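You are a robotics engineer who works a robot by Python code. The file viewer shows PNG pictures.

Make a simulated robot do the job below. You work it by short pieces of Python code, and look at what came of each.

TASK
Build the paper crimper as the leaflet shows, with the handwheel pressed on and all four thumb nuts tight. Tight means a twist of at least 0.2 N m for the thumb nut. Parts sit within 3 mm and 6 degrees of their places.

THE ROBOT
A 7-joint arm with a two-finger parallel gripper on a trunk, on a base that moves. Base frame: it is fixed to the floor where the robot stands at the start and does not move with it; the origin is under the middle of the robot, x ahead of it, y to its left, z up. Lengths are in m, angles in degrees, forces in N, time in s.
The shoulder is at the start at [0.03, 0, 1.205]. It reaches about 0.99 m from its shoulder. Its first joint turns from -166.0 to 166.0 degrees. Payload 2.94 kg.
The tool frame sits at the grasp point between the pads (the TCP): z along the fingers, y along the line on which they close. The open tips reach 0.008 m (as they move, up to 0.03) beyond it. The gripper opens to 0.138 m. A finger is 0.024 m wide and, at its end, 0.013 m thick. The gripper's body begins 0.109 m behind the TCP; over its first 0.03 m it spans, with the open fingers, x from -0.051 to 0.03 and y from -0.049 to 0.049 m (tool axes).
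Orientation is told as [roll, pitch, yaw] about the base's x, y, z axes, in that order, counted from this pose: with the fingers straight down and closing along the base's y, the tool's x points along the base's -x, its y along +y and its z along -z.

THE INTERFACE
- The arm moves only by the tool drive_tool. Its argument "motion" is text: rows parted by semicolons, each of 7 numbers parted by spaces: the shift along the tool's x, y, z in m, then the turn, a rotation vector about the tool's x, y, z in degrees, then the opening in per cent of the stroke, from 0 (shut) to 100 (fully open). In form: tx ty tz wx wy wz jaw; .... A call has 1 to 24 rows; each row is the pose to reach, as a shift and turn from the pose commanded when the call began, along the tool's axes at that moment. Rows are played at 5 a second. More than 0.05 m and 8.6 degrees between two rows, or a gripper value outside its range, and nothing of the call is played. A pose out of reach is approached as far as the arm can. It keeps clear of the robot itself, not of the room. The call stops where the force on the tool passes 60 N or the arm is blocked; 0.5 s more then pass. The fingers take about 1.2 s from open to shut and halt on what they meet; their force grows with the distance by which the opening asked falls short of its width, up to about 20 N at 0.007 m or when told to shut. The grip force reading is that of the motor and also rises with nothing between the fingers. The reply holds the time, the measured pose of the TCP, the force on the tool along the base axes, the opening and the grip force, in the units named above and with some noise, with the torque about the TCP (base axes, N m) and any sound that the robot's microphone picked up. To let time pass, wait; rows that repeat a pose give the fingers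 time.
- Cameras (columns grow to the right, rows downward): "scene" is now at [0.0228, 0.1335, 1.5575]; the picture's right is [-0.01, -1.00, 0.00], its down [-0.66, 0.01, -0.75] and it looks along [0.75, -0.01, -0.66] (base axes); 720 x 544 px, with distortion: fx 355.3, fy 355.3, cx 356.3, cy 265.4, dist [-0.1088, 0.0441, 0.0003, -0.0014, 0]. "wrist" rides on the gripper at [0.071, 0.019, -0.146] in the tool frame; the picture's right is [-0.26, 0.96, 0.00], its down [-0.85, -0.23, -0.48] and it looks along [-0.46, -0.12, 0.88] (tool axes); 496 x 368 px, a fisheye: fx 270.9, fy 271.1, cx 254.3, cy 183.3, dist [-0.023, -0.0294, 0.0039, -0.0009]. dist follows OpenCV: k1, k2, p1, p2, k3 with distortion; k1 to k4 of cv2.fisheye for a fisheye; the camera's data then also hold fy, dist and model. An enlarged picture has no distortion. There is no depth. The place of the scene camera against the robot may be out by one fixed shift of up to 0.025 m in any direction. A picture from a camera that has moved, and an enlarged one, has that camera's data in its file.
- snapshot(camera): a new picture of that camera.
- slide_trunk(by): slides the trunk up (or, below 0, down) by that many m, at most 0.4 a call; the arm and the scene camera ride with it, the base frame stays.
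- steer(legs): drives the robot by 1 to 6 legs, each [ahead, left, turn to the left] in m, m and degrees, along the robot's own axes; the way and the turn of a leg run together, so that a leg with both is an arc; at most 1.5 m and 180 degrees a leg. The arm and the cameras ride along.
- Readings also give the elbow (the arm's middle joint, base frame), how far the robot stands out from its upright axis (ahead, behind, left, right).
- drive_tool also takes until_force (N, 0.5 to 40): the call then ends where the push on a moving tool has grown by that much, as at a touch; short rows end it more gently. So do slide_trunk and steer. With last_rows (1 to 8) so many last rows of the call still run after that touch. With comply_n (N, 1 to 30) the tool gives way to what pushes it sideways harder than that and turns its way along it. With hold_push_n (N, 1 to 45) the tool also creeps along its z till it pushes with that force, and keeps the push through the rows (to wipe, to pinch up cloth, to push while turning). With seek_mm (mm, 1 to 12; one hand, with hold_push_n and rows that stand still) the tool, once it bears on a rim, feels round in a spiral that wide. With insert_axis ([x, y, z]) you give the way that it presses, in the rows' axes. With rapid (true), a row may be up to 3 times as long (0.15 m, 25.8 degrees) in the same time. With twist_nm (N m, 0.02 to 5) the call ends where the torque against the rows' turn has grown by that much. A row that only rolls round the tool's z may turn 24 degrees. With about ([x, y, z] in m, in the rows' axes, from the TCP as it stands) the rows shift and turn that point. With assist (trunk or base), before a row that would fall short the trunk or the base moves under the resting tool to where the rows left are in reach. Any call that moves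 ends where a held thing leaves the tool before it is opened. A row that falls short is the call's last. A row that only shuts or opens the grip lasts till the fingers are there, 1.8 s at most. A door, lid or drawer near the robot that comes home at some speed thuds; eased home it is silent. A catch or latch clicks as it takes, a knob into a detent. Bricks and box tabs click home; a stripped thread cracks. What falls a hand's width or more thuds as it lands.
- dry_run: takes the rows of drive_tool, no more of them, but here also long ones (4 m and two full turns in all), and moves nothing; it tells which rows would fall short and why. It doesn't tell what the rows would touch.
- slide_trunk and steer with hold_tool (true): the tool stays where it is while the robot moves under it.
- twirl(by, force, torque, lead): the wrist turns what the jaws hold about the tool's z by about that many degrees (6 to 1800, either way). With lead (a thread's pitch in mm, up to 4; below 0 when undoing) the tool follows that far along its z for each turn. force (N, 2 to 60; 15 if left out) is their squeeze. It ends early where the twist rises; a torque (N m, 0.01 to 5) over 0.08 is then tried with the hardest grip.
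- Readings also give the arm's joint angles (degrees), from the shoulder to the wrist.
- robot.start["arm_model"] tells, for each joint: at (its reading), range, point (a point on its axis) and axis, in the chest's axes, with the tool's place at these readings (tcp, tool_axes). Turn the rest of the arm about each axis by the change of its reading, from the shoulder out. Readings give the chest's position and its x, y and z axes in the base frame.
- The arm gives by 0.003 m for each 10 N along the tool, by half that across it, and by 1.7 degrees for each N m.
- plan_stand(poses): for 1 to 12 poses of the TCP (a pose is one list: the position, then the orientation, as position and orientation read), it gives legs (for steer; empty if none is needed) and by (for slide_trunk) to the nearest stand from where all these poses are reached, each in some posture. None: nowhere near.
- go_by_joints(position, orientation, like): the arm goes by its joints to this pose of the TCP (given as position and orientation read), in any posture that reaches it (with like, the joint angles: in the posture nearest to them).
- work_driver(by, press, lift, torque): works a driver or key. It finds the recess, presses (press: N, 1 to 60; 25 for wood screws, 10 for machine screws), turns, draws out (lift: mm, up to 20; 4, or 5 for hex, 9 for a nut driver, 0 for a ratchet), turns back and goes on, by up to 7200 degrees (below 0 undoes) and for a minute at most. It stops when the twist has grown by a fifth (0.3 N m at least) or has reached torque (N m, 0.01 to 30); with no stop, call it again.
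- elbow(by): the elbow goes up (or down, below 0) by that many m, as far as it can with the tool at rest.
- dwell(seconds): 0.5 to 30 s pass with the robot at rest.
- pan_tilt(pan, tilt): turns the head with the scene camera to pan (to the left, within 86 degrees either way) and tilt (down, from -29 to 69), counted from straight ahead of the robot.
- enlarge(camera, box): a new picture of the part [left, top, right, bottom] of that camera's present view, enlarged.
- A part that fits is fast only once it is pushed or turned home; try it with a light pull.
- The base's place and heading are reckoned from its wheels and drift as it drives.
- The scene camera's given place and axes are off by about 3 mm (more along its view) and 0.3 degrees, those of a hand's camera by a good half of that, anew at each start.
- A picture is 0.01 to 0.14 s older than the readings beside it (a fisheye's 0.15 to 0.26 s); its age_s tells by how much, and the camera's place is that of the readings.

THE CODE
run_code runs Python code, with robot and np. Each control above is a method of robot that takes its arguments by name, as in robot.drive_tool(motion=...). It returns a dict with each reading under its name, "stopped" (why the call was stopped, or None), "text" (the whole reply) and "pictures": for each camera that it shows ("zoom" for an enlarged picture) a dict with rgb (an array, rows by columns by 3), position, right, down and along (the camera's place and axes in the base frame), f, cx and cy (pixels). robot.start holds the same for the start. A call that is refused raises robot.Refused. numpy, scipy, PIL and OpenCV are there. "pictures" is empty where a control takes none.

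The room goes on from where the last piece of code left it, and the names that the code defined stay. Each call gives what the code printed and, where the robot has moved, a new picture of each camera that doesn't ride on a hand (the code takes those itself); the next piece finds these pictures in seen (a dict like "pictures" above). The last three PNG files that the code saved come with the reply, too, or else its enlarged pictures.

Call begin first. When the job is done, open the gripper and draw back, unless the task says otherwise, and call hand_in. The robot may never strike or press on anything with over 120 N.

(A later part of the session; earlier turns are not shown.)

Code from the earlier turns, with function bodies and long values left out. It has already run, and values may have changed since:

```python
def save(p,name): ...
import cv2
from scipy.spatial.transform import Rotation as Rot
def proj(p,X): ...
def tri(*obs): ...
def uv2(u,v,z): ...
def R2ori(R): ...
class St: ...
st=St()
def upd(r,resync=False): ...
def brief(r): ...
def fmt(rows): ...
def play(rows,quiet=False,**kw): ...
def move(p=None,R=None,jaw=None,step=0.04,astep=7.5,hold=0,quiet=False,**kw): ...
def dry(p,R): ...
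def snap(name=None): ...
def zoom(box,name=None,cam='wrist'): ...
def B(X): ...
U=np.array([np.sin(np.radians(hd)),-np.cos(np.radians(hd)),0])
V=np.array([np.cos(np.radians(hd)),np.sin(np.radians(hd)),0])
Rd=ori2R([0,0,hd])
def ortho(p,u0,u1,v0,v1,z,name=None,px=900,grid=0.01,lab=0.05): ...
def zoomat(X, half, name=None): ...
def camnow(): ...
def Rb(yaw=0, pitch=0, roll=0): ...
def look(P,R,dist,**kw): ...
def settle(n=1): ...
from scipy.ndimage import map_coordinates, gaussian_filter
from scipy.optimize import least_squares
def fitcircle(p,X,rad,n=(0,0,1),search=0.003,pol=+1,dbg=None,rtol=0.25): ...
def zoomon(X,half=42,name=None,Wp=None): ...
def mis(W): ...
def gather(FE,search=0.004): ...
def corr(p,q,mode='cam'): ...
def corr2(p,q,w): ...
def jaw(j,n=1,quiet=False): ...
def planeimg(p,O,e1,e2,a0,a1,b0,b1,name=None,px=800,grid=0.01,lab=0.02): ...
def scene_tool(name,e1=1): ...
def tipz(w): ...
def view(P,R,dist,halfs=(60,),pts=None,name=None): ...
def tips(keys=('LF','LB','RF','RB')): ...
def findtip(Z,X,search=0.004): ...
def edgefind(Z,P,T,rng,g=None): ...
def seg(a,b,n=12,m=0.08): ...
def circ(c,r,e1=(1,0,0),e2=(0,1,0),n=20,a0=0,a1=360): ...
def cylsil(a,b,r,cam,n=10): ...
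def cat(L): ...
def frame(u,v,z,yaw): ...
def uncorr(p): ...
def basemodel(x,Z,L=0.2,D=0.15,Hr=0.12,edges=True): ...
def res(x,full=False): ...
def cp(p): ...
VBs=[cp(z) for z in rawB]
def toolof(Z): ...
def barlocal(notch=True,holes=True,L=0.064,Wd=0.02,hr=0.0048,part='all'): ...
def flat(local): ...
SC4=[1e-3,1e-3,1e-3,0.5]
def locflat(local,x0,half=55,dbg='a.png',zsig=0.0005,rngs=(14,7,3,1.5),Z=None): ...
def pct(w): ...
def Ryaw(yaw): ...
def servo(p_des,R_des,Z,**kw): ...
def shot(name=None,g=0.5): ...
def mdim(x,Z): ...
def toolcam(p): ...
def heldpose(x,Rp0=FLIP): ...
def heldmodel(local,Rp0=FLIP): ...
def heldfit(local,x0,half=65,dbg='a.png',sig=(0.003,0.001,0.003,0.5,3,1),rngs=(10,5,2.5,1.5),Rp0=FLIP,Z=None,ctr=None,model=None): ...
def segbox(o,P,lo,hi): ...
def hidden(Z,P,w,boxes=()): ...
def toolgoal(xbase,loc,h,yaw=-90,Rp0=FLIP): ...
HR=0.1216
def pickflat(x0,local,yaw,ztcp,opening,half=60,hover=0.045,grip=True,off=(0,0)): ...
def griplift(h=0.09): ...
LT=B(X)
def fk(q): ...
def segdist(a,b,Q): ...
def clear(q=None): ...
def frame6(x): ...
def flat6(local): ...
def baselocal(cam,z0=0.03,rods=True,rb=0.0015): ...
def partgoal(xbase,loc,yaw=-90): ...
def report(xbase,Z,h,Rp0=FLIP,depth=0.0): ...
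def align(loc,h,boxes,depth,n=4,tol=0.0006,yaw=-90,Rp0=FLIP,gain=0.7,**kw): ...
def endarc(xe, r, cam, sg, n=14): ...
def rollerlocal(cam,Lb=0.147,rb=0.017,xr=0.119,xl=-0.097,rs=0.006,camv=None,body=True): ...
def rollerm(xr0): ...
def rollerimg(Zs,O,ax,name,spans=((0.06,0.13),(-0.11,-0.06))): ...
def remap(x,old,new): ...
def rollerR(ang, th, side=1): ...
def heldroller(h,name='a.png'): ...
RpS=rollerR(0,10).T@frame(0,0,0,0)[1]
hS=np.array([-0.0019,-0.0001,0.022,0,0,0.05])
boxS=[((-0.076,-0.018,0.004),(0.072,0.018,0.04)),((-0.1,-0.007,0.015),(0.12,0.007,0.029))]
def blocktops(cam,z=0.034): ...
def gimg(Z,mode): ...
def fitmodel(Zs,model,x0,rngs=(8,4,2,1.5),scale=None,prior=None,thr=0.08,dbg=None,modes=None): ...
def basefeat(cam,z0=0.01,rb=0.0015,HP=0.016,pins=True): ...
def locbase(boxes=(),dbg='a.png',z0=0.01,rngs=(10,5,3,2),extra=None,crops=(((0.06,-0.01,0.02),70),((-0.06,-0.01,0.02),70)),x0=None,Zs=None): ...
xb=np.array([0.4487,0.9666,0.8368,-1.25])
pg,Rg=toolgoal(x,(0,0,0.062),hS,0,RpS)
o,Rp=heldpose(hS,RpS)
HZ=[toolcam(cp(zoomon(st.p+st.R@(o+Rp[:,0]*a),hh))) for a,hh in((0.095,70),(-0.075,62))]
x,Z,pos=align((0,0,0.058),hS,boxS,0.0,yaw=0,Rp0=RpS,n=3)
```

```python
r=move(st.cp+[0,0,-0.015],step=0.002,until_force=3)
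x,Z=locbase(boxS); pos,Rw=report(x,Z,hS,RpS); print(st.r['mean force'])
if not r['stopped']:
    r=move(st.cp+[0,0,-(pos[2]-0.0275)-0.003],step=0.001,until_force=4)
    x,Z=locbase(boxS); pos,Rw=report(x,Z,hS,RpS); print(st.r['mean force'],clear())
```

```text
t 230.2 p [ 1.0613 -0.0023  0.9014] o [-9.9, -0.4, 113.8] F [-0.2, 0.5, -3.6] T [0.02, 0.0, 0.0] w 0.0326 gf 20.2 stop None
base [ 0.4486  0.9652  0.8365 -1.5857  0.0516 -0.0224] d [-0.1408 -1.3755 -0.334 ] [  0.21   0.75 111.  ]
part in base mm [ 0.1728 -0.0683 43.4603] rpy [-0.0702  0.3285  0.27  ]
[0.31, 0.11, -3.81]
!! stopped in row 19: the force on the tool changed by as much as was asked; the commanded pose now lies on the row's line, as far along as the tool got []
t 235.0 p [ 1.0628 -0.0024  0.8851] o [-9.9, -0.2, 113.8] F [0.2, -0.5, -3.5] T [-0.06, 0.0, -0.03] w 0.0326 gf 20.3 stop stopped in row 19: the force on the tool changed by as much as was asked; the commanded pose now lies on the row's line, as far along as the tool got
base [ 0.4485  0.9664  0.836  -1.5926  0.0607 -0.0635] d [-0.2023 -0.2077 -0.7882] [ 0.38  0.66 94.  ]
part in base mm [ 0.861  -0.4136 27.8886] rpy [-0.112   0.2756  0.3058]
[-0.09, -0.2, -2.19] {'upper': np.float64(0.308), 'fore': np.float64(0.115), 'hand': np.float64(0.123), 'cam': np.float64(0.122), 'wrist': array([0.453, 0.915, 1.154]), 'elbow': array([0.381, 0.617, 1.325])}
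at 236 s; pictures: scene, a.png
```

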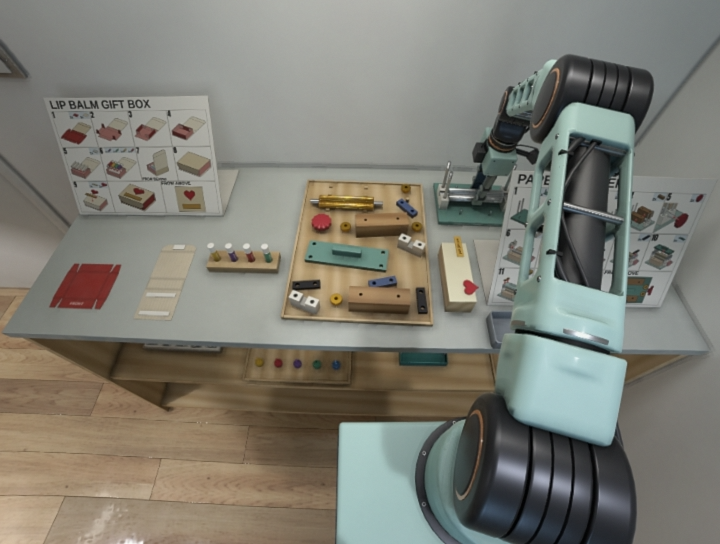

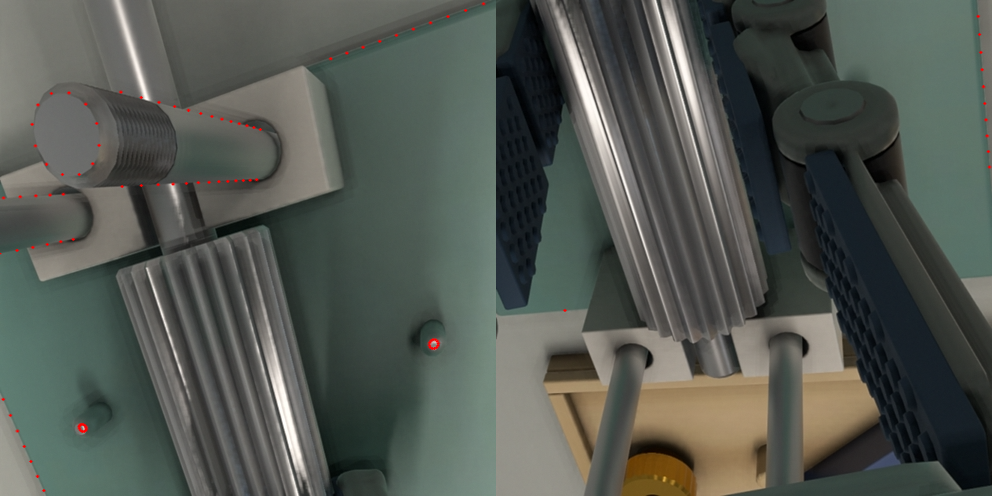

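```python
r=jaw(pct(0.046))
r=move(st.cp-st.cR[:,2]*0.04,step=0.008,until_force=5)
r=move(st.cp+[0,0,0.10],step=0.02)
move(uv2(0.44,0.95,1.03),Rd,jaw=pct(0.09),quiet=True)
st.obst=[((-0.097,-0.034,0),(-0.073,0.034,0.037)),((0.073,-0.034,0),(0.097,0.034,0.037)),((-0.075,-0.018,0.01),(0.075,0.018,0.046)),((-0.098,-0.007,0.02),(0.123,0.007,0.035))]
xb=np.array([0.4485,0.9663,0.8368,-1.5])
x,Z=locbase(); O,Rm=frame6(x)
Z=cp(zoomon(O+[0,0,0.03],125)); planeimg(Z,O+Rm@[0,0,0.0278],Rm[:,0],Rm[:,1],-0.11,0.13,-0.04,0.04,'b.png',px=1400,grid=0.005,lab=0.02)
move(uv2(0.19,0.84,1.0),Rb(0,10),quiet=True); shot(); WZ1=cp(zoomon(uv2(0.195,0.866,0.87),100)); ortho(WZ1,0.10,0.32,0.80,0.97,0.8722,'c.png',px=1100);
```

```text
t 236.1 p [ 1.0631 -0.0023  0.8853] o [-9.9, -0.2, 113.8] F [0.2, -0.2, 1.1] T [-0.04, 0.0, -0.03] w 0.0462 gf 0.2 stop None
t 238.2 p [ 1.0557 -0.0045  0.9254] o [-9.9, -0.2, 113.7] F [-0.4, 0.1, -0.5] T [0.0, -0.04, 0.0] w 0.0462 gf 0.1 stop None
t 239.9 p [ 1.0563 -0.0065  1.0261] o [-9.9, -0.2, 113.8] F [0.2, 0.3, -0.9] T [0.02, 0.0, -0.03] w 0.0462 gf 0.0 stop None
base [ 0.4479  0.9666  0.8369 -1.4397  0.0218 -0.0023] d [-0.6263  0.3099  0.0996] [  0.25   0.79 202.  ]
at 245 s; pictures: scene, a.png, b.png, c.png
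```

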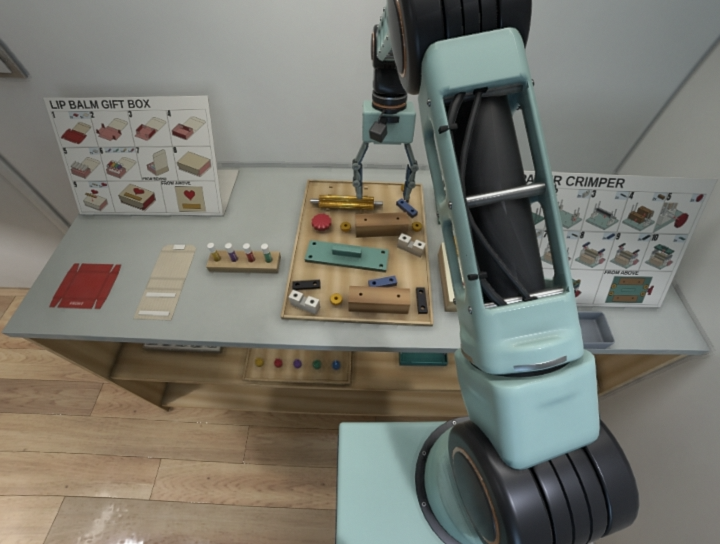

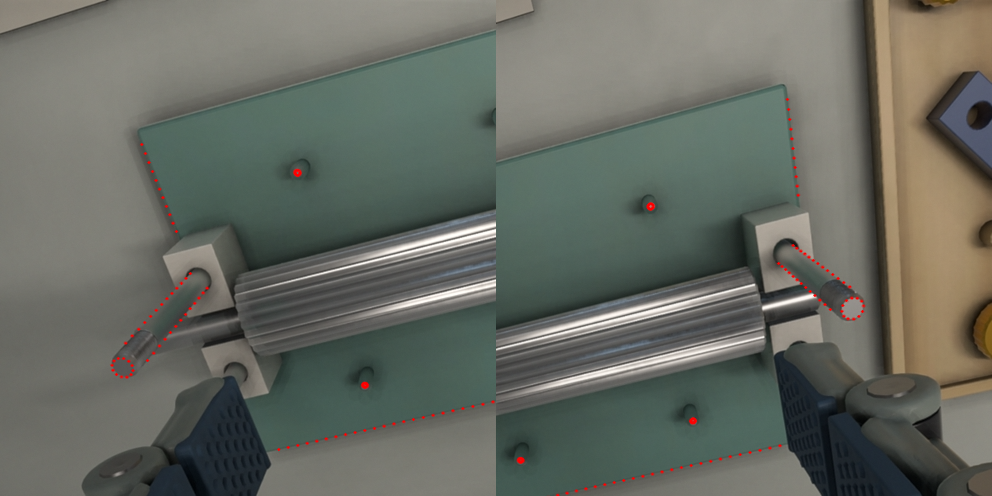

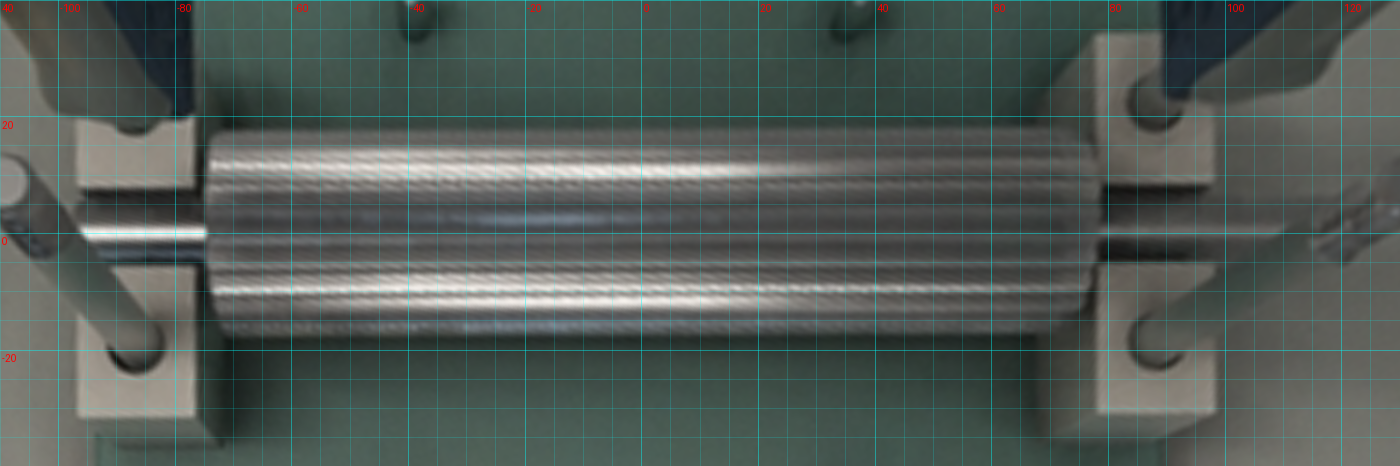

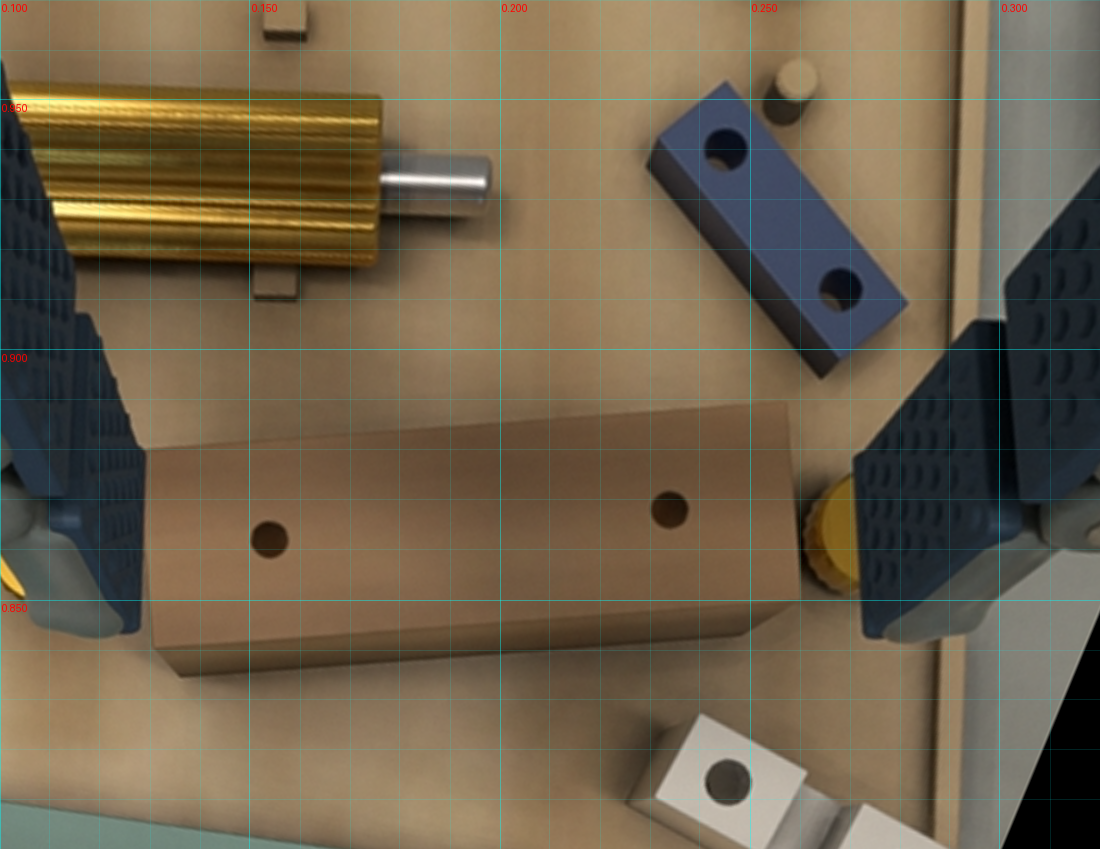

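```python
R=Rb(90,35); p=uv2(0.06,0.62,1.16); print(dry(p,R))
move(uv2(0.10,0.72,1.10),Rb(45,15),quiet=True)
move(p,R,jaw=pct(0.052),quiet=True); settle()
S=robot.snapshot(camera='scene')['pictures']['scene']; c=proj(S,st.p-st.R[:,2]*0.13)
Z=zoom([c[0]-140,max(0,c[1]-140),c[0]+140,max(0,c[1]-140)+280],cam='scene')
print('view dir in tool',st.R.T@(st.p-S['position']))
planeimg(Z,st.p,st.R[:,0],-st.R[:,2],-0.10,0.15,-0.05,0.33,'a.png',px=1100);
```

```text
every row is in reach
view dir in tool [-0.0914 -0.5041  0.0996]
at 249 s; pictures: scene, a.png
```

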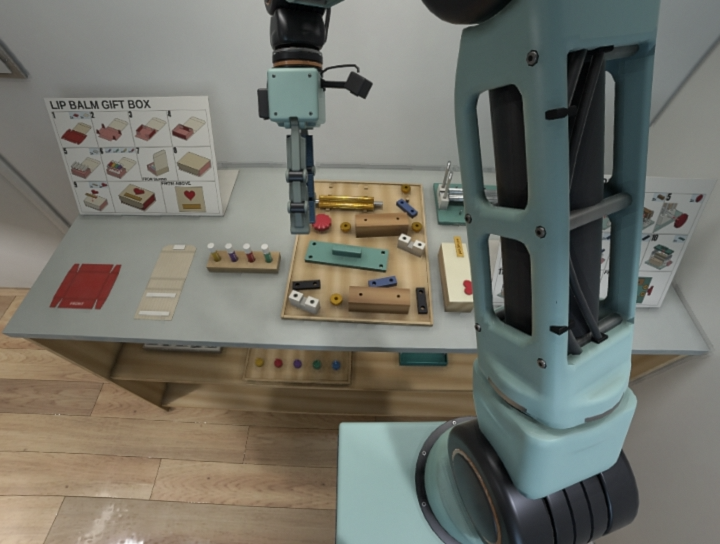

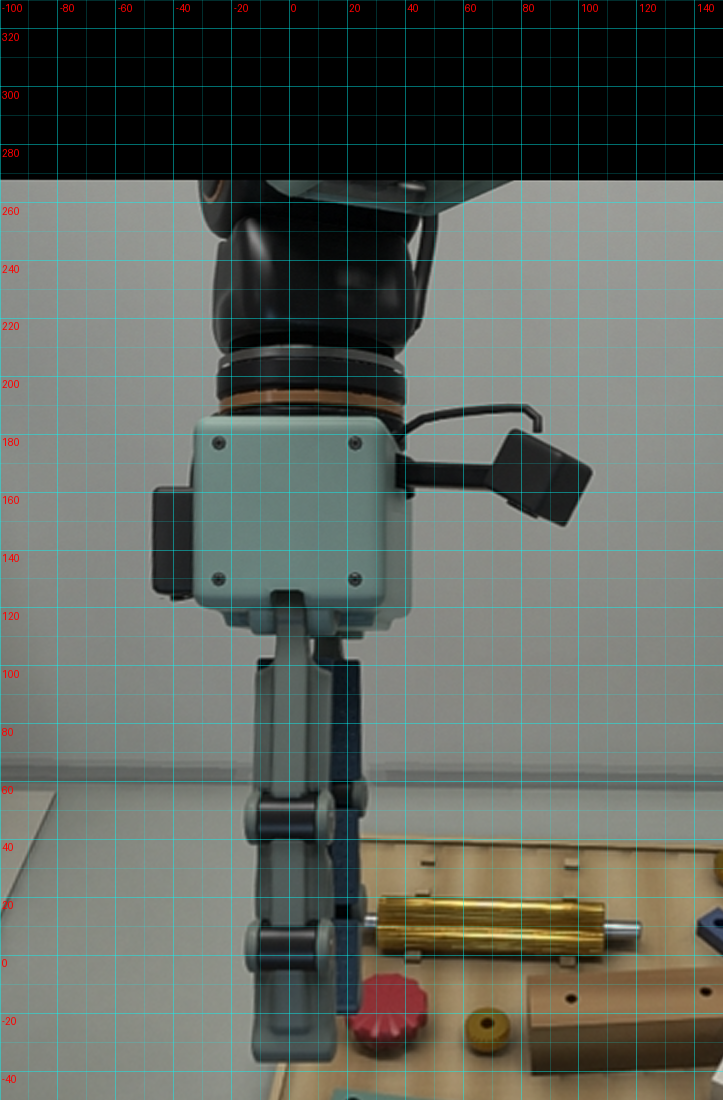

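```python
def woodlocal(L=0.1297,Wd=0.0397,hr=0.00375):
    return cat([seg((-L/2,Wd/2,0),(L/2,Wd/2,0),24),seg((-L/2,-Wd/2,0),(L/2,-Wd/2,0),24),seg((L/2,-Wd/2,0),(L/2,Wd/2,0),10),seg((-L/2,-Wd/2,0),(-L/2,Wd/2,0),10),circ((0.04,0,0),hr,n=20),circ((-0.04,0,0),hr,n=20)])
def pitchR(ang,t):
    # closing along the part's long axis, camera toward the robot; t>0: fingers point toward the robot
    return Rot.from_euler('z',ang,degrees=True).as_matrix()@Rb(0,t)
xW1=np.array([0.186,0.6475,0.873,-2.6])
move(uv2(0.15,0.66,1.05),Rb(30,10),jaw=100,quiet=True)
O,Rm=frame(*xW1); Rg=pitchR(xW1[3],5)
move(O+[0,0,0.09],Rg,quiet=True); move(O+[0,0,0.04],Rg,step=0.015,quiet=True)
xW1,Z=locflat(woodlocal(),xW1,half=112,zsig=0.002,rngs=(20,10,4,2,1.5)); save(st.W,'b.png')
```

```text
fit [ 0.1841  0.6487  0.8738 -2.4451] [  0.23   0.92 108.  ]
at 255 s; pictures: scene, a.png, b.png
```

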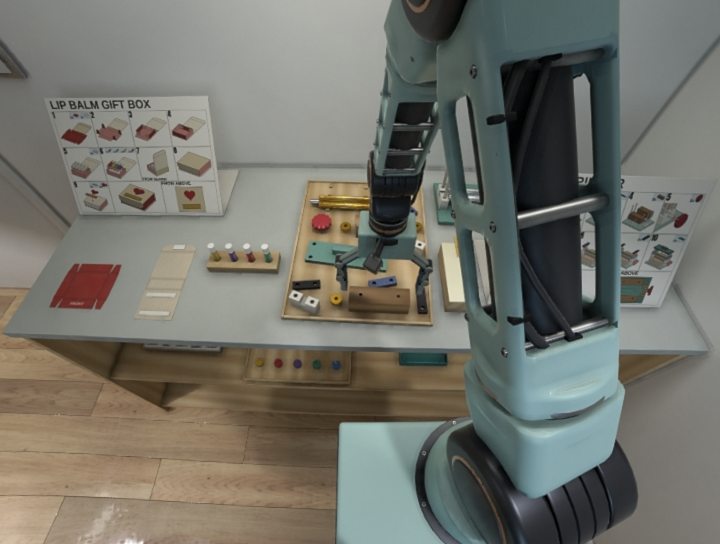

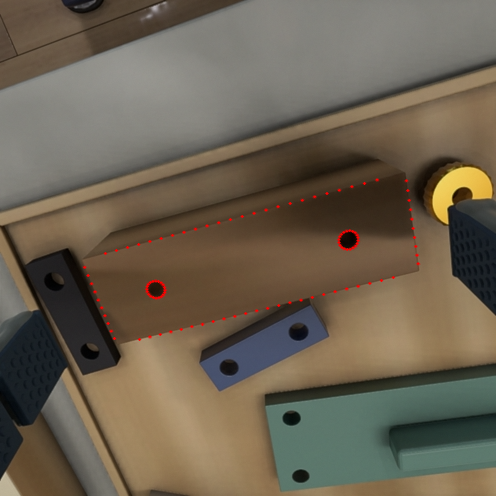

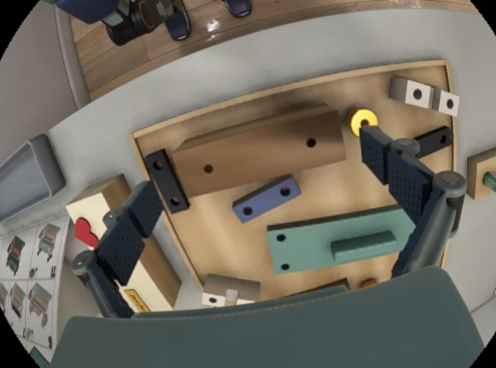

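```python
def pickwood(x,t,off,half=112):
    z0=x[2]
    def tg(x,dz):
        O,Rm=frame(*x); Rg=pitchR(x[3],t); return O+Rm@[0,off,-0.010]-Rg[:,2]*(0.003+dz),Rg
    x,Z=locflat(woodlocal(),x,half=half,zsig=0.0003,rngs=(6,3,1.5))
    for i in range(3):
        servo(*tg(x,0.026),Z,step=0.01,quiet=True)
        x[2]=z0; x,Z=locflat(woodlocal(),x,half=half+10,zsig=0.0003,rngs=(6,3,1.5)); pt,Rt=toolof(Z); e=tg(x,0.026)[1].T@(pt-tg(x,0.026)[0]); print(e*1000)
        if abs(e[1])<0.001 and abs(e[0])<0.0015: break
    r=servo(*tg(x,0),Z,step=0.003,until_force=3)
    x[2]=z0; x,Z=locflat(woodlocal(),x,half=half+22,zsig=0.0003,rngs=(6,3,1.5)); pt,Rt=toolof(Z); print(tg(x,0)[1].T@(pt-tg(x,0)[0])*1000)
    O,Rm=frame(*x); Rp0=pitchR(x[3],t).T@Rm
    return x,r,np.r_[Rt.T@(O-pt),0,0,0],Rp0
xW1,r,hW,RpW=pickwood(xW1,5,-0.003)
if not r['stopped']:
    griplift(0.10); print(hW*1000)
    hW,Z=heldfit(woodlocal(),hW,half=134,Rp0=RpW,sig=(0.002,0.001,0.002,0.5,1.5,1),rngs=(6,3,1.5)); print(st.r['mean force'])
```

```text
fit [ 0.1837  0.6488  0.8739 -2.4393] [  0.24   0.92 108.  ]
fit [ 0.1846  0.6484  0.8736 -2.4366] [  0.26   0.87 108.  ]
[-0.7209  0.365   0.6382]
t 259.2 p [0.6639 0.106  0.8669] o [0.1, 4.9, 22.6] F [-0.2, -0.8, 0.1] T [0.03, -0.02, -0.02] w 0.1382 gf 0.0 stop None
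fit [ 0.1846  0.6485  0.8733 -2.4714] [  0.35   0.75 108.  ]
[-0.0307  0.0285 -1.1706]
t 261.0 p [0.664  0.1059 0.8672] o [0.1, 4.9, 22.6] F [-0.5, 0.2, -0.1] T [-0.01, -0.04, 0.01] w 0.1303 gf 19.6 stop None
t 263.6 p [0.6639 0.1059 0.9668] o [0.0, 4.9, 22.6] F [-0.1, 0.0, -1.9] T [0.01, 0.01, 0.01] w 0.1303 gf 19.7 stop None
[-2.0821 -0.0289 -6.0537  0.      0.      0.    ]
held [-2.3806  0.0912 -5.174 ] [-0.1031  0.3422  0.0205] [  0.21   0.87 108.  ]
[0.13, -0.33, -1.75]
at 264 s; pictures: scene, a.png
```

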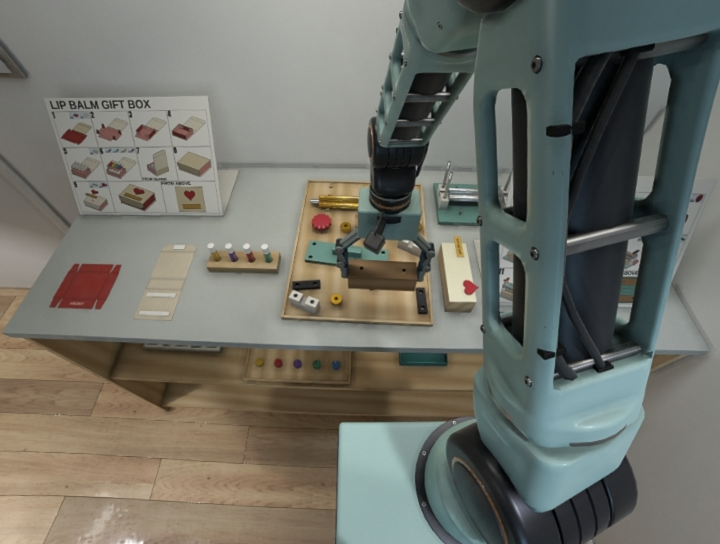

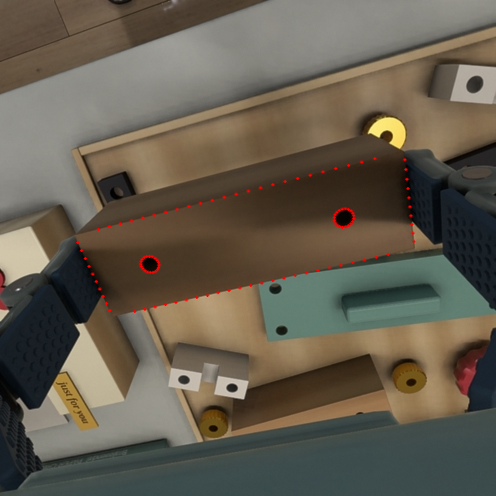

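```python
HWd=0.0445
def camclear():
    pts=np.array([st.p+st.R@[x,y,z] for x,z in[(0.095,-0.165),(0.085,-0.143),(0.07,-0.185)] for y in(0,0.02,0.04)])
    a=uv2(LT[0],LT[1]+0.003,LT[2]); b=uv2(LT[0],0.658,0.826); d=a-b; n=np.cross(U,d); n/=np.linalg.norm(n)
    out=[]
    for p in pts:
        s=np.clip((p-b)@d/(d@d),0,1); t=np.clip((p-b)@U,0,0.44); out.append(np.linalg.norm(p-(b+s*d+t*U)))
    return round(min(out),3)
pg,Rg=toolgoal(xb,(0,-0.046,HWd+0.022),hW,0,RpW); print(B(pg),R2ori(Rg),dry(pg,Rg))
b=B(pg)
move(uv2(0.20,0.75,1.03),Rg,quiet=True); move(uv2(0.26,b[1]+0.005,1.03),quiet=True); move(uv2(b[0],b[1]+0.005,1.03),step=0.025,quiet=True); print(camclear(),clear())
boxW=[((-0.026,-0.066,-0.008),(0.022,0.066,0.042))]
x,Z=locbase(boxW); report(x,Z,hW,RpW,HWd)
pg,Rg=toolgoal(x,(0,-0.046,HWd+0.075),hW,0,RpW); r=servo(pg,Rg,Z,step=0.008,until_force=4); print(camclear(),clear())
x,Z=locbase(boxW); report(x,Z,hW,RpW,HWd); save(st.W,'b.png')
```

```text
[0.4473 0.9175 0.8983] [-0.1014  4.6578 23.5209] every row is in reach
0.104 {'upper': np.float64(0.342), 'fore': np.float64(0.237), 'hand': np.float64(0.123), 'cam': np.float64(0.124), 'wrist': array([0.449, 0.944, 1.303]), 'elbow': array([0.346, 0.612, 1.355])}
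base [ 0.448   0.9663  0.8365 -1.5049  0.0058  0.0022] d [-0.4708  0.013  -0.2927] [ 0.06  1.   14.  ]
part in base mm [ -0.3367 -40.9925 155.3766] rpy [0.0969 0.1085 0.176 ]
t 273.1 p [ 1.0216 -0.0169  0.9496] o [-0.2, 4.5, 23.4] F [-0.5, 0.4, -1.9] T [0.01, 0.02, -0.02] w 0.1303 gf 19.7 stop None
0.041 {'upper': np.float64(0.32), 'fore': np.float64(0.173), 'hand': np.float64(0.124), 'cam': np.float64(0.057), 'wrist': array([0.447, 0.939, 1.221]), 'elbow': array([0.345, 0.621, 1.333])}
base [ 0.4483  0.9667  0.8364 -1.4542 -0.045  -0.0206] d [-0.2267  0.4137 -0.4342] [  0.11   0.83 114.  ]
part in base mm [  0.1138 -46.0958  74.05  ] rpy [ 0.0895 -0.1181 -0.1497]
at 274 s; pictures: scene, a.png, b.png
```

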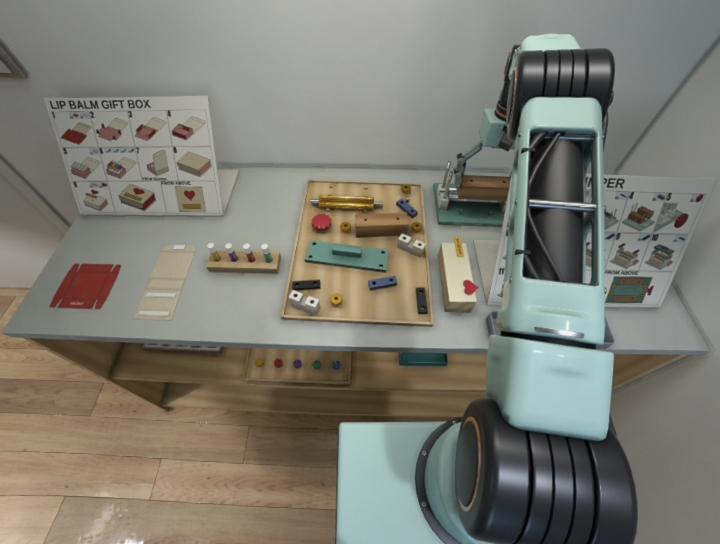

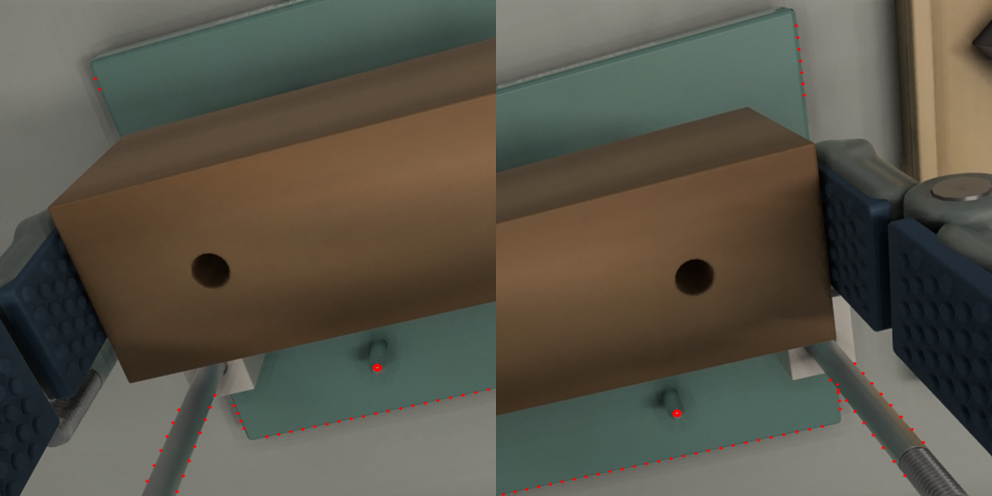

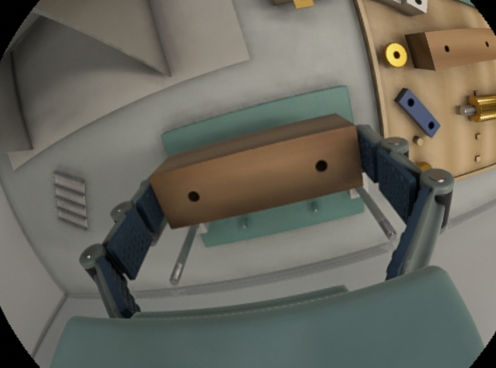

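```python
def lower_wood(vv,h,Rp,boxes,x,Z,**kw):
    pg,Rg=toolgoal(x,(0,vv,HWd+0.020),h,0,Rp); r=servo(pg,Rg,Z,step=0.005,until_force=3); print(camclear(),clear())
    if r['stopped']: return r
    x,Z,pos=align((0,vv,HWd+0.019),h,boxes,HWd,yaw=0,Rp0=Rp,n=3,tol=0.0008,**kw)
    r=move(st.cp+[0,0,-pos[2]-0.003],step=0.0012,until_force=4)
    x,Z=locbase(boxes,**kw); report(x,Z,h,Rp,HWd); print(st.r['mean force'],camclear(),clear())
    return r
r=lower_wood(-0.046,hW,RpW,boxW,x,Z)
```

```text
t 276.2 p [ 1.0216 -0.0192  0.8963] o [-0.2, 4.5, 23.4] F [0.4, 0.6, -1.2] T [0.03, 0.01, -0.01] w 0.1303 gf 19.7 stop None
0.034 {'upper': np.float64(0.293), 'fore': np.float64(0.13), 'hand': np.float64(0.128), 'cam': np.float64(0.052), 'wrist': array([0.449, 0.938, 1.168]), 'elbow': array([0.349, 0.63 , 1.306])}
base [ 0.4487  0.9673  0.8366 -1.4619  0.0248 -0.0039] d [ 0.2282  0.9557 -0.1818] [ 0.44  0.63 43.  ]
part in base mm [  1.2249 -46.9957  20.599 ] rpy [-0.0003 -0.0852 -0.1373]
base [ 0.4476  0.9667  0.8365 -1.5471  0.0174  0.0099] d [-0.8587  0.3965 -0.2811] [ 0.51  0.55 38.  ]
part in base mm [ -0.0946 -46.4637  18.2961] rpy [ 0.0794 -0.0807 -0.0996]
!! stopped in row 18: the force on the tool changed by as much as was asked; the commanded pose now lies on the row's line, as far along as the tool got []
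t 282.2 p [ 1.022  -0.0188  0.8763] o [0.1, 4.6, 23.4] F [0.2, 0.2, -0.1] T [0.06, 0.03, -0.01] w 0.1303 gf 19.6 stop stopped in row 18: the force on the tool changed by as much as was asked; the commanded pose now lies on the row's line, as far along as the tool got
base [ 0.4497  0.9663  0.8367 -1.4967  0.0013 -0.0008] d [ 1.1881 -0.031  -0.0597] [0.03 1.   6.  ]
part in base mm [  0.0664 -45.2497   0.0438] rpy [ 0.0546  0.206  -0.1554]
[0.09, 0.4, 0.14] 0.045 {'upper': np.float64(0.279), 'fore': np.float64(0.115), 'hand': np.float64(0.131), 'cam': np.float64(0.063), 'wrist': array([0.448, 0.939, 1.148]), 'elbow': array([0.346, 0.634, 1.29 ])}
at 283 s; pictures: scene, a.png
```

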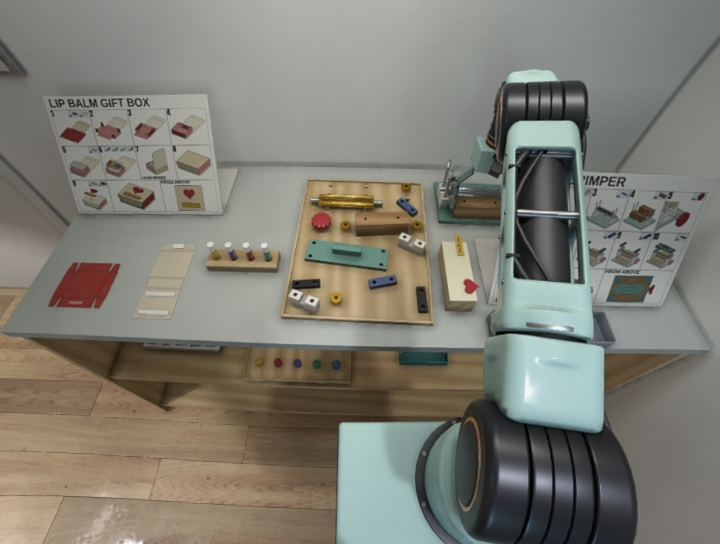

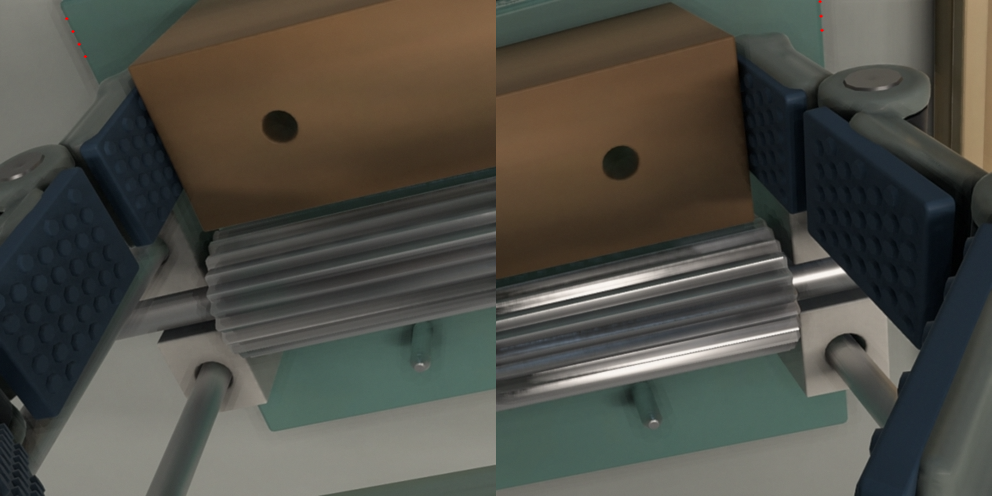

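```python
r=jaw(100)
r=move(st.cp+[0,0,0.05],step=0.008,until_force=4)
r=move(st.cp+[0,0,0.10]+V*0.005,step=0.015,until_force=4)
st.obst.append(((-0.066,-0.067,0),(0.066,-0.025,0.046)))
move(uv2(0.28,0.92,1.04),Rd,jaw=pct(0.06),quiet=True); move(uv2(0.17,0.75,1.08),Rd,quiet=True)
r=upd(robot.steer(legs=[[-0.002,-0.15,0]]),True); print(r['text']); xy=r['robot x, y, heading']; print(B([xy[0],xy[1],0]))
move(uv2(0.33,0.93,1.05),Rd,quiet=True); move(uv2(0.45,0.95,1.04),Rd,jaw=100,quiet=True)
x,Z=locbase(rngs=(16,8,4,2)); print(clear())
```

```text
t 283.2 p [ 1.022  -0.0188  0.8762] o [0.1, 4.6, 23.4] F [0.7, -0.1, -0.2] T [0.01, 0.02, 0.01] w 0.1381 gf 0.0 stop None
t 285.6 p [ 1.0208 -0.0192  0.9258] o [0.1, 4.6, 23.4] F [0.1, -0.3, -0.7] T [0.0, -0.03, 0.0] w 0.1381 gf 0.1 stop None
t 290.0 p [ 1.0269 -0.0132  1.0255] o [0.1, 4.5, 23.4] F [0.6, 0.3, -0.1] T [-0.06, -0.03, 0.0] w 0.1381 gf 0.0 stop None
t: 295.3
position: [0.8147, 0.0273, 1.0792]
orientation: [0.0, 0.2, 25.5]
wrist_force: [0.3, -0.3, -0.6]
wrist_torque: [-0.01, 0.0, 0.03]
gripper_width: 0.0599
finger_force: 0.0
joint angles: [-23.8, 22.1, -13.1, 102.3, 6.0, 56.6, 8.7]
elbow: [0.5616, -0.148, 1.516]
trunk travel left (down, up): [-0.417, 0.037]
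robot x, y, heading: [0.4182, -0.2829, 25.8]
stands out: [0.542, 0.283, 0.283, 0.283]
chest position: [0.4189, -0.2825, 1.1975]
chest axes: [[0.8995, 0.4369, 0.0], [-0.4369, 0.8995, 0.0001], [0.0001, -0.0001, 1.0]]
head pan, tilt: [0.0, 55.1]
[0.4331 0.2595 0.    ]
base [ 0.4488  0.9672  0.8367 -1.5022  0.072  -0.0502] d [ 0.2783  0.9048 -0.1336] [  0.26   0.84 273.  ]
{'upper': np.float64(0.351), 'fore': np.float64(0.249), 'hand': np.float64(0.146), 'cam': np.float64(0.133), 'wrist': array([0.447, 0.95 , 1.313]), 'elbow': array([0.42 , 0.605, 1.375])}
at 298 s; pictures: scene, a.png
```

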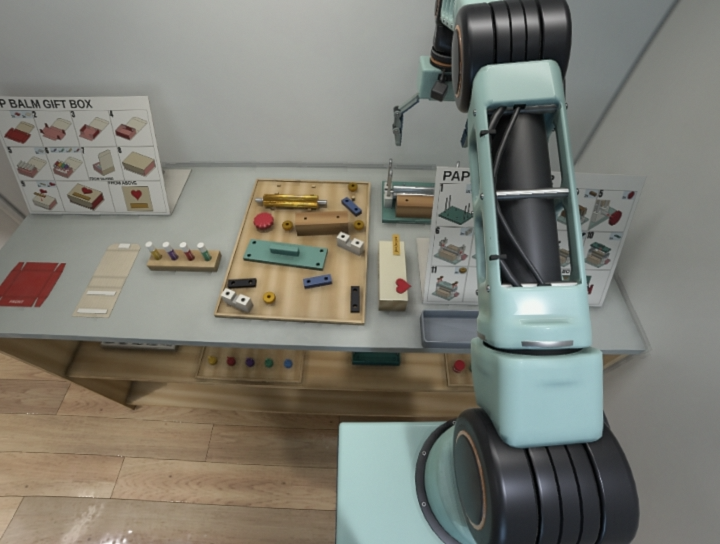

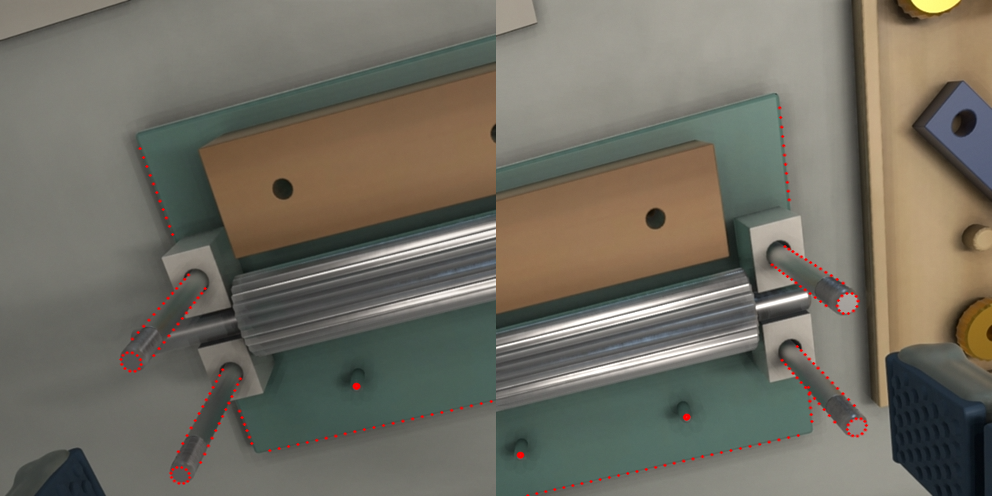

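```python
xb=np.r_[x[:2],0.8367,-1.5]
for z in (0.872,0.95,1.02): print(dry(uv2(0.45,1.0205,z),pitchR(-1.5,-7))[:120])
xW2=np.array([0.1945,0.866,0.8736,4.2]); O,Rm=frame(*xW2); Rg=pitchR(xW2[3],-7)
move(uv2(0.28,0.92,1.04),Rd,quiet=True)
move(O+[0,0,0.09],Rg,quiet=True); move(O+[0,0,0.04],Rg,step=0.015,quiet=True)
xW2,Z=locflat(woodlocal(),xW2,half=112,zsig=0.0005,rngs=(16,8,4,2,1.5)); xW2[2]=0.8736
xW2,r,hW2,RpW2=pickwood(xW2,-7,0.007)
if not r['stopped']:
    griplift(0.10); print(hW2*1000)
    hW2,Z=heldfit(woodlocal(),hW2,half=134,Rp0=RpW2,sig=(0.002,0.001,0.002,0.5,1.5,1),rngs=(6,3,1.5)); print(st.r['mean force'])
```

```text
every row is in reach
every row is in reach
every row is in reach
fit [0.1946 0.8628 0.873  4.3173] [  0.19   0.87 108.  ]
fit [0.1946 0.8627 0.8733 4.3372] [  0.23   0.8  108.  ]
fit [0.1955 0.8632 0.8733 4.267 ] [  0.17   0.81 108.  ]
[ 0.2498  1.124  -0.5804]
fit [0.195  0.8634 0.8735 4.4125] [  0.2    0.83 108.  ]
[ 0.4303  0.074  -0.9072]
t 308.5 p [0.8727 0.1914 0.8645] o [0.2, -7.1, 29.1] F [-0.3, 0.0, 0.6] T [0.01, 0.03, -0.01] w 0.1374 gf 0.1 stop None
fit [0.195  0.8634 0.8731 4.3552] [  0.34   0.66 108.  ]
[-0.6177 -0.776   1.0962]
t 310.4 p [0.8724 0.1899 0.8669] o [-0.3, -7.0, 29.7] F [-0.1, -0.4, 0.1] T [0.0, 0.01, 0.05] w 0.1299 gf 19.4 stop None
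t 313.0 p [0.8707 0.1905 0.965 ] o [-0.2, -6.8, 29.6] F [0.3, 0.0, -1.9] T [-0.02, -0.03, 0.01] w 0.1299 gf 19.8 stop None
[ 6.3338  0.7805 -8.8824  0.      0.      0.    ]
held [ 5.9099  0.1972 -7.0678] [-0.1571 -0.1589  0.4044] [  0.17   0.79 108.  ]
[-0.04, -0.01, -1.51]
at 313 s; pictures: scene, a.png
```

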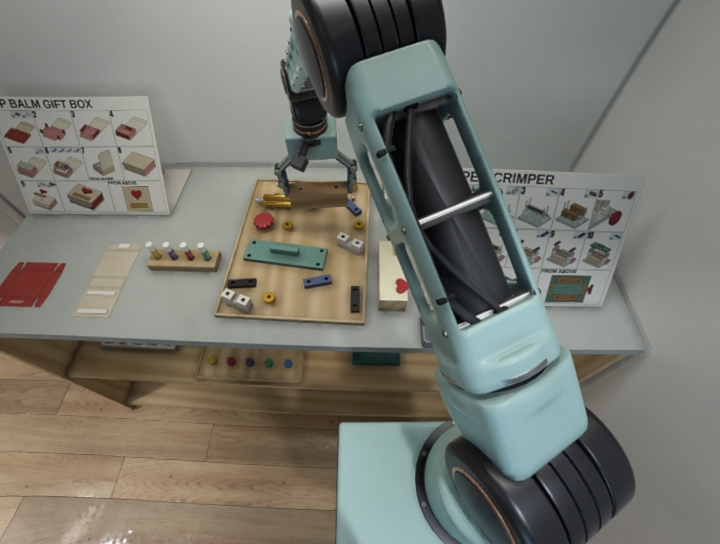

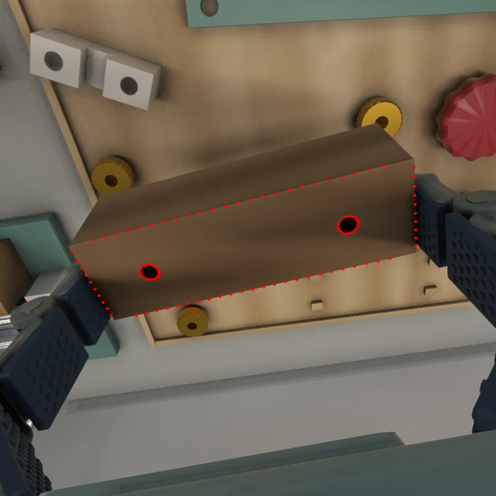

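```python
pg,Rg=toolgoal(xb,(0,0.046,HWd+0.022),hW2,0,RpW2); b=B(pg); print(b,R2ori(Rg))
move(uv2(0.22,0.88,1.02),Rg,quiet=True); move(uv2(0.33,0.96,1.02),quiet=True,step=0.025); move(uv2(b[0],0.98,1.02),step=0.025,quiet=True); move(uv2(b[0],b[1],1.01),step=0.015); print(camclear(),clear())
boxW2=[((-0.018,-0.066,-0.011),(0.033,0.066,0.042))]
x,Z=locbase(boxW2); report(x,Z,hW2,RpW2,HWd)
pg,Rg=toolgoal(x,(0,0.046,HWd+0.085),hW2,0,RpW2); r=servo(pg,Rg,Z,step=0.006,until_force=3); print(camclear(),clear())
x,Z=locbase(boxW2); report(x,Z,hW2,RpW2,HWd); save(st.W,'b.png'); print(st.r['joint angles'])
```

```text
[0.4503 1.0199 0.8969] [-0.2062 -6.8404 23.9071]
t 318.4 p [1.116  0.0256 1.0115] o [0.0, -6.9, 24.1] F [0.5, 0.4, -1.3] T [0.03, -0.01, 0.03] w 0.1299 gf 19.6 stop None
0.128 {'upper': np.float64(0.27), 'fore': np.float64(0.205), 'hand': np.float64(0.207), 'cam': np.float64(0.142), 'wrist': array([0.447, 0.988, 1.282]), 'elbow': array([0.43 , 0.637, 1.299])}
base [ 0.4488  0.9661  0.8356 -1.535  -0.0271  0.0266] d [-0.0149 -1.0712 -1.1218] [  0.29   0.81 246.  ]
part in base mm [ -2.168   48.9056 137.2542] rpy [0.0268 0.0826 0.2344]
t 321.3 p [1.1128 0.0208 0.9596] o [-0.1, -6.9, 23.6] F [0.5, -0.4, -1.1] T [0.02, 0.0, 0.01] w 0.1299 gf 19.5 stop None
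0.1 {'upper': np.float64(0.263), 'fore': np.float64(0.174), 'hand': np.float64(0.198), 'cam': np.float64(0.119), 'wrist': array([0.45 , 0.985, 1.23 ]), 'elbow': array([0.429, 0.64 , 1.291])}
base [ 0.4485  0.965   0.8367 -1.501  -0.073  -0.0055] d [-0.2884 -2.1828  0.021 ] [  0.34   0.77 174.  ]
part in base mm [ 1.5232 45.3706 84.3294] rpy [ 0.0052  0.0204 -0.2753]
[-0.7, 69.7, -9.7, 36.4, 9.7, 67.5, -3.0]
at 322 s; pictures: scene, a.png, b.png
```

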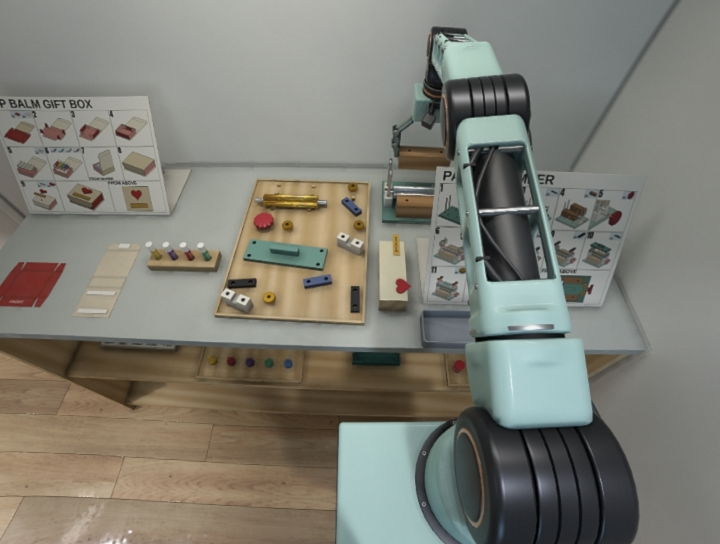

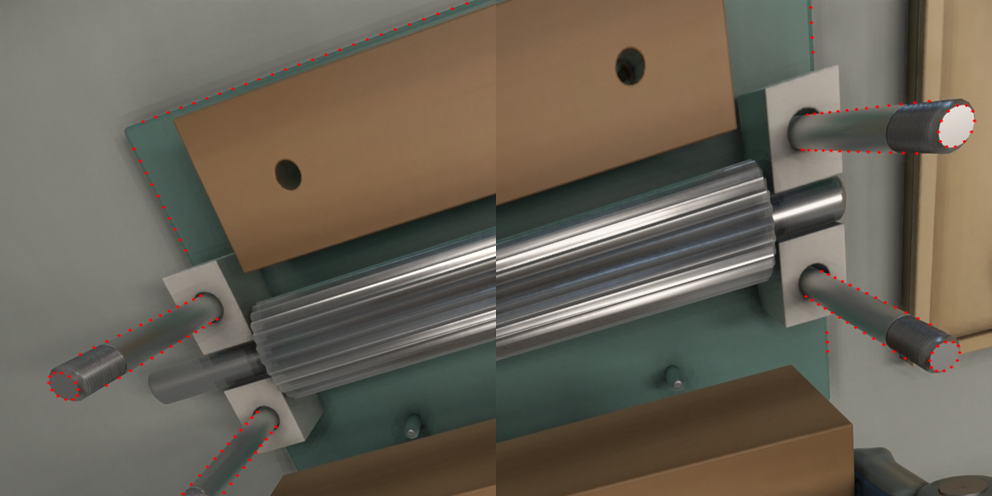

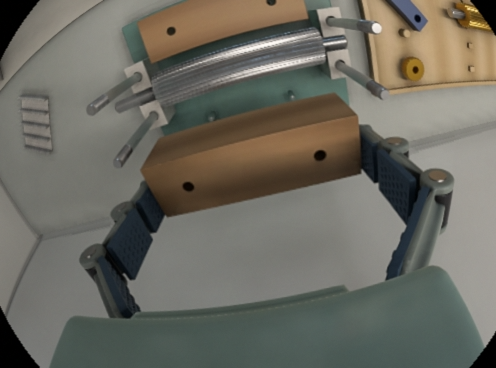

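```python
xb=np.array([0.4486,0.9657,0.8366,-1.5])
r=lower_wood(0.046,hW2,RpW2,boxW2,x,Z)
```

```text
t 325.0 p [1.1136 0.0227 0.8955] o [-0.1, -6.9, 23.6] F [0.2, 0.2, -1.7] T [-0.02, -0.04, -0.03] w 0.1299 gf 20.1 stop None
0.105 {'upper': np.float64(0.231), 'fore': np.float64(0.124), 'hand': np.float64(0.192), 'cam': np.float64(0.125), 'wrist': array([0.448, 0.986, 1.166]), 'elbow': array([0.429, 0.647, 1.256])}
base [ 0.4484  0.9655  0.837  -1.491  -0.0491 -0.0303] d [-0.1827 -0.2471  0.4385] [ 0.3   0.82 85.  ]
part in base mm [ 0.3    46.4084 20.3504] rpy [-0.0075  0.0784 -0.2689]
!! stopped in row 20: the force on the tool changed by as much as was asked; the commanded pose now lies on the row's line, as far along as the tool got []
t 330.2 p [1.1135 0.0234 0.8749] o [-0.3, -6.9, 24.1] F [-0.1, 0.4, 0.6] T [-0.05, -0.07, 0.0] w 0.1299 gf 20.0 stop stopped in row 20: the force on the tool changed by as much as was asked; the commanded pose now lies on the row's line, as far along as the tool got
base [ 0.4487  0.9655  0.837  -1.5702 -0.0265 -0.0202] d [ 0.1026 -0.2194  0.3575] [ 0.28  0.79 70.  ]
part in base mm [-0.5315 46.2588 -0.1903] rpy [0.0312 0.0131 0.2705]
[-0.19, 0.24, 0.1] 0.115 {'upper': np.float64(0.221), 'fore': np.float64(0.108), 'hand': np.float64(0.189), 'cam': np.float64(0.133), 'wrist': array([0.447, 0.986, 1.145]), 'elbow': array([0.429, 0.649, 1.243])}
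at 331 s; pictures: scene, a.png
```

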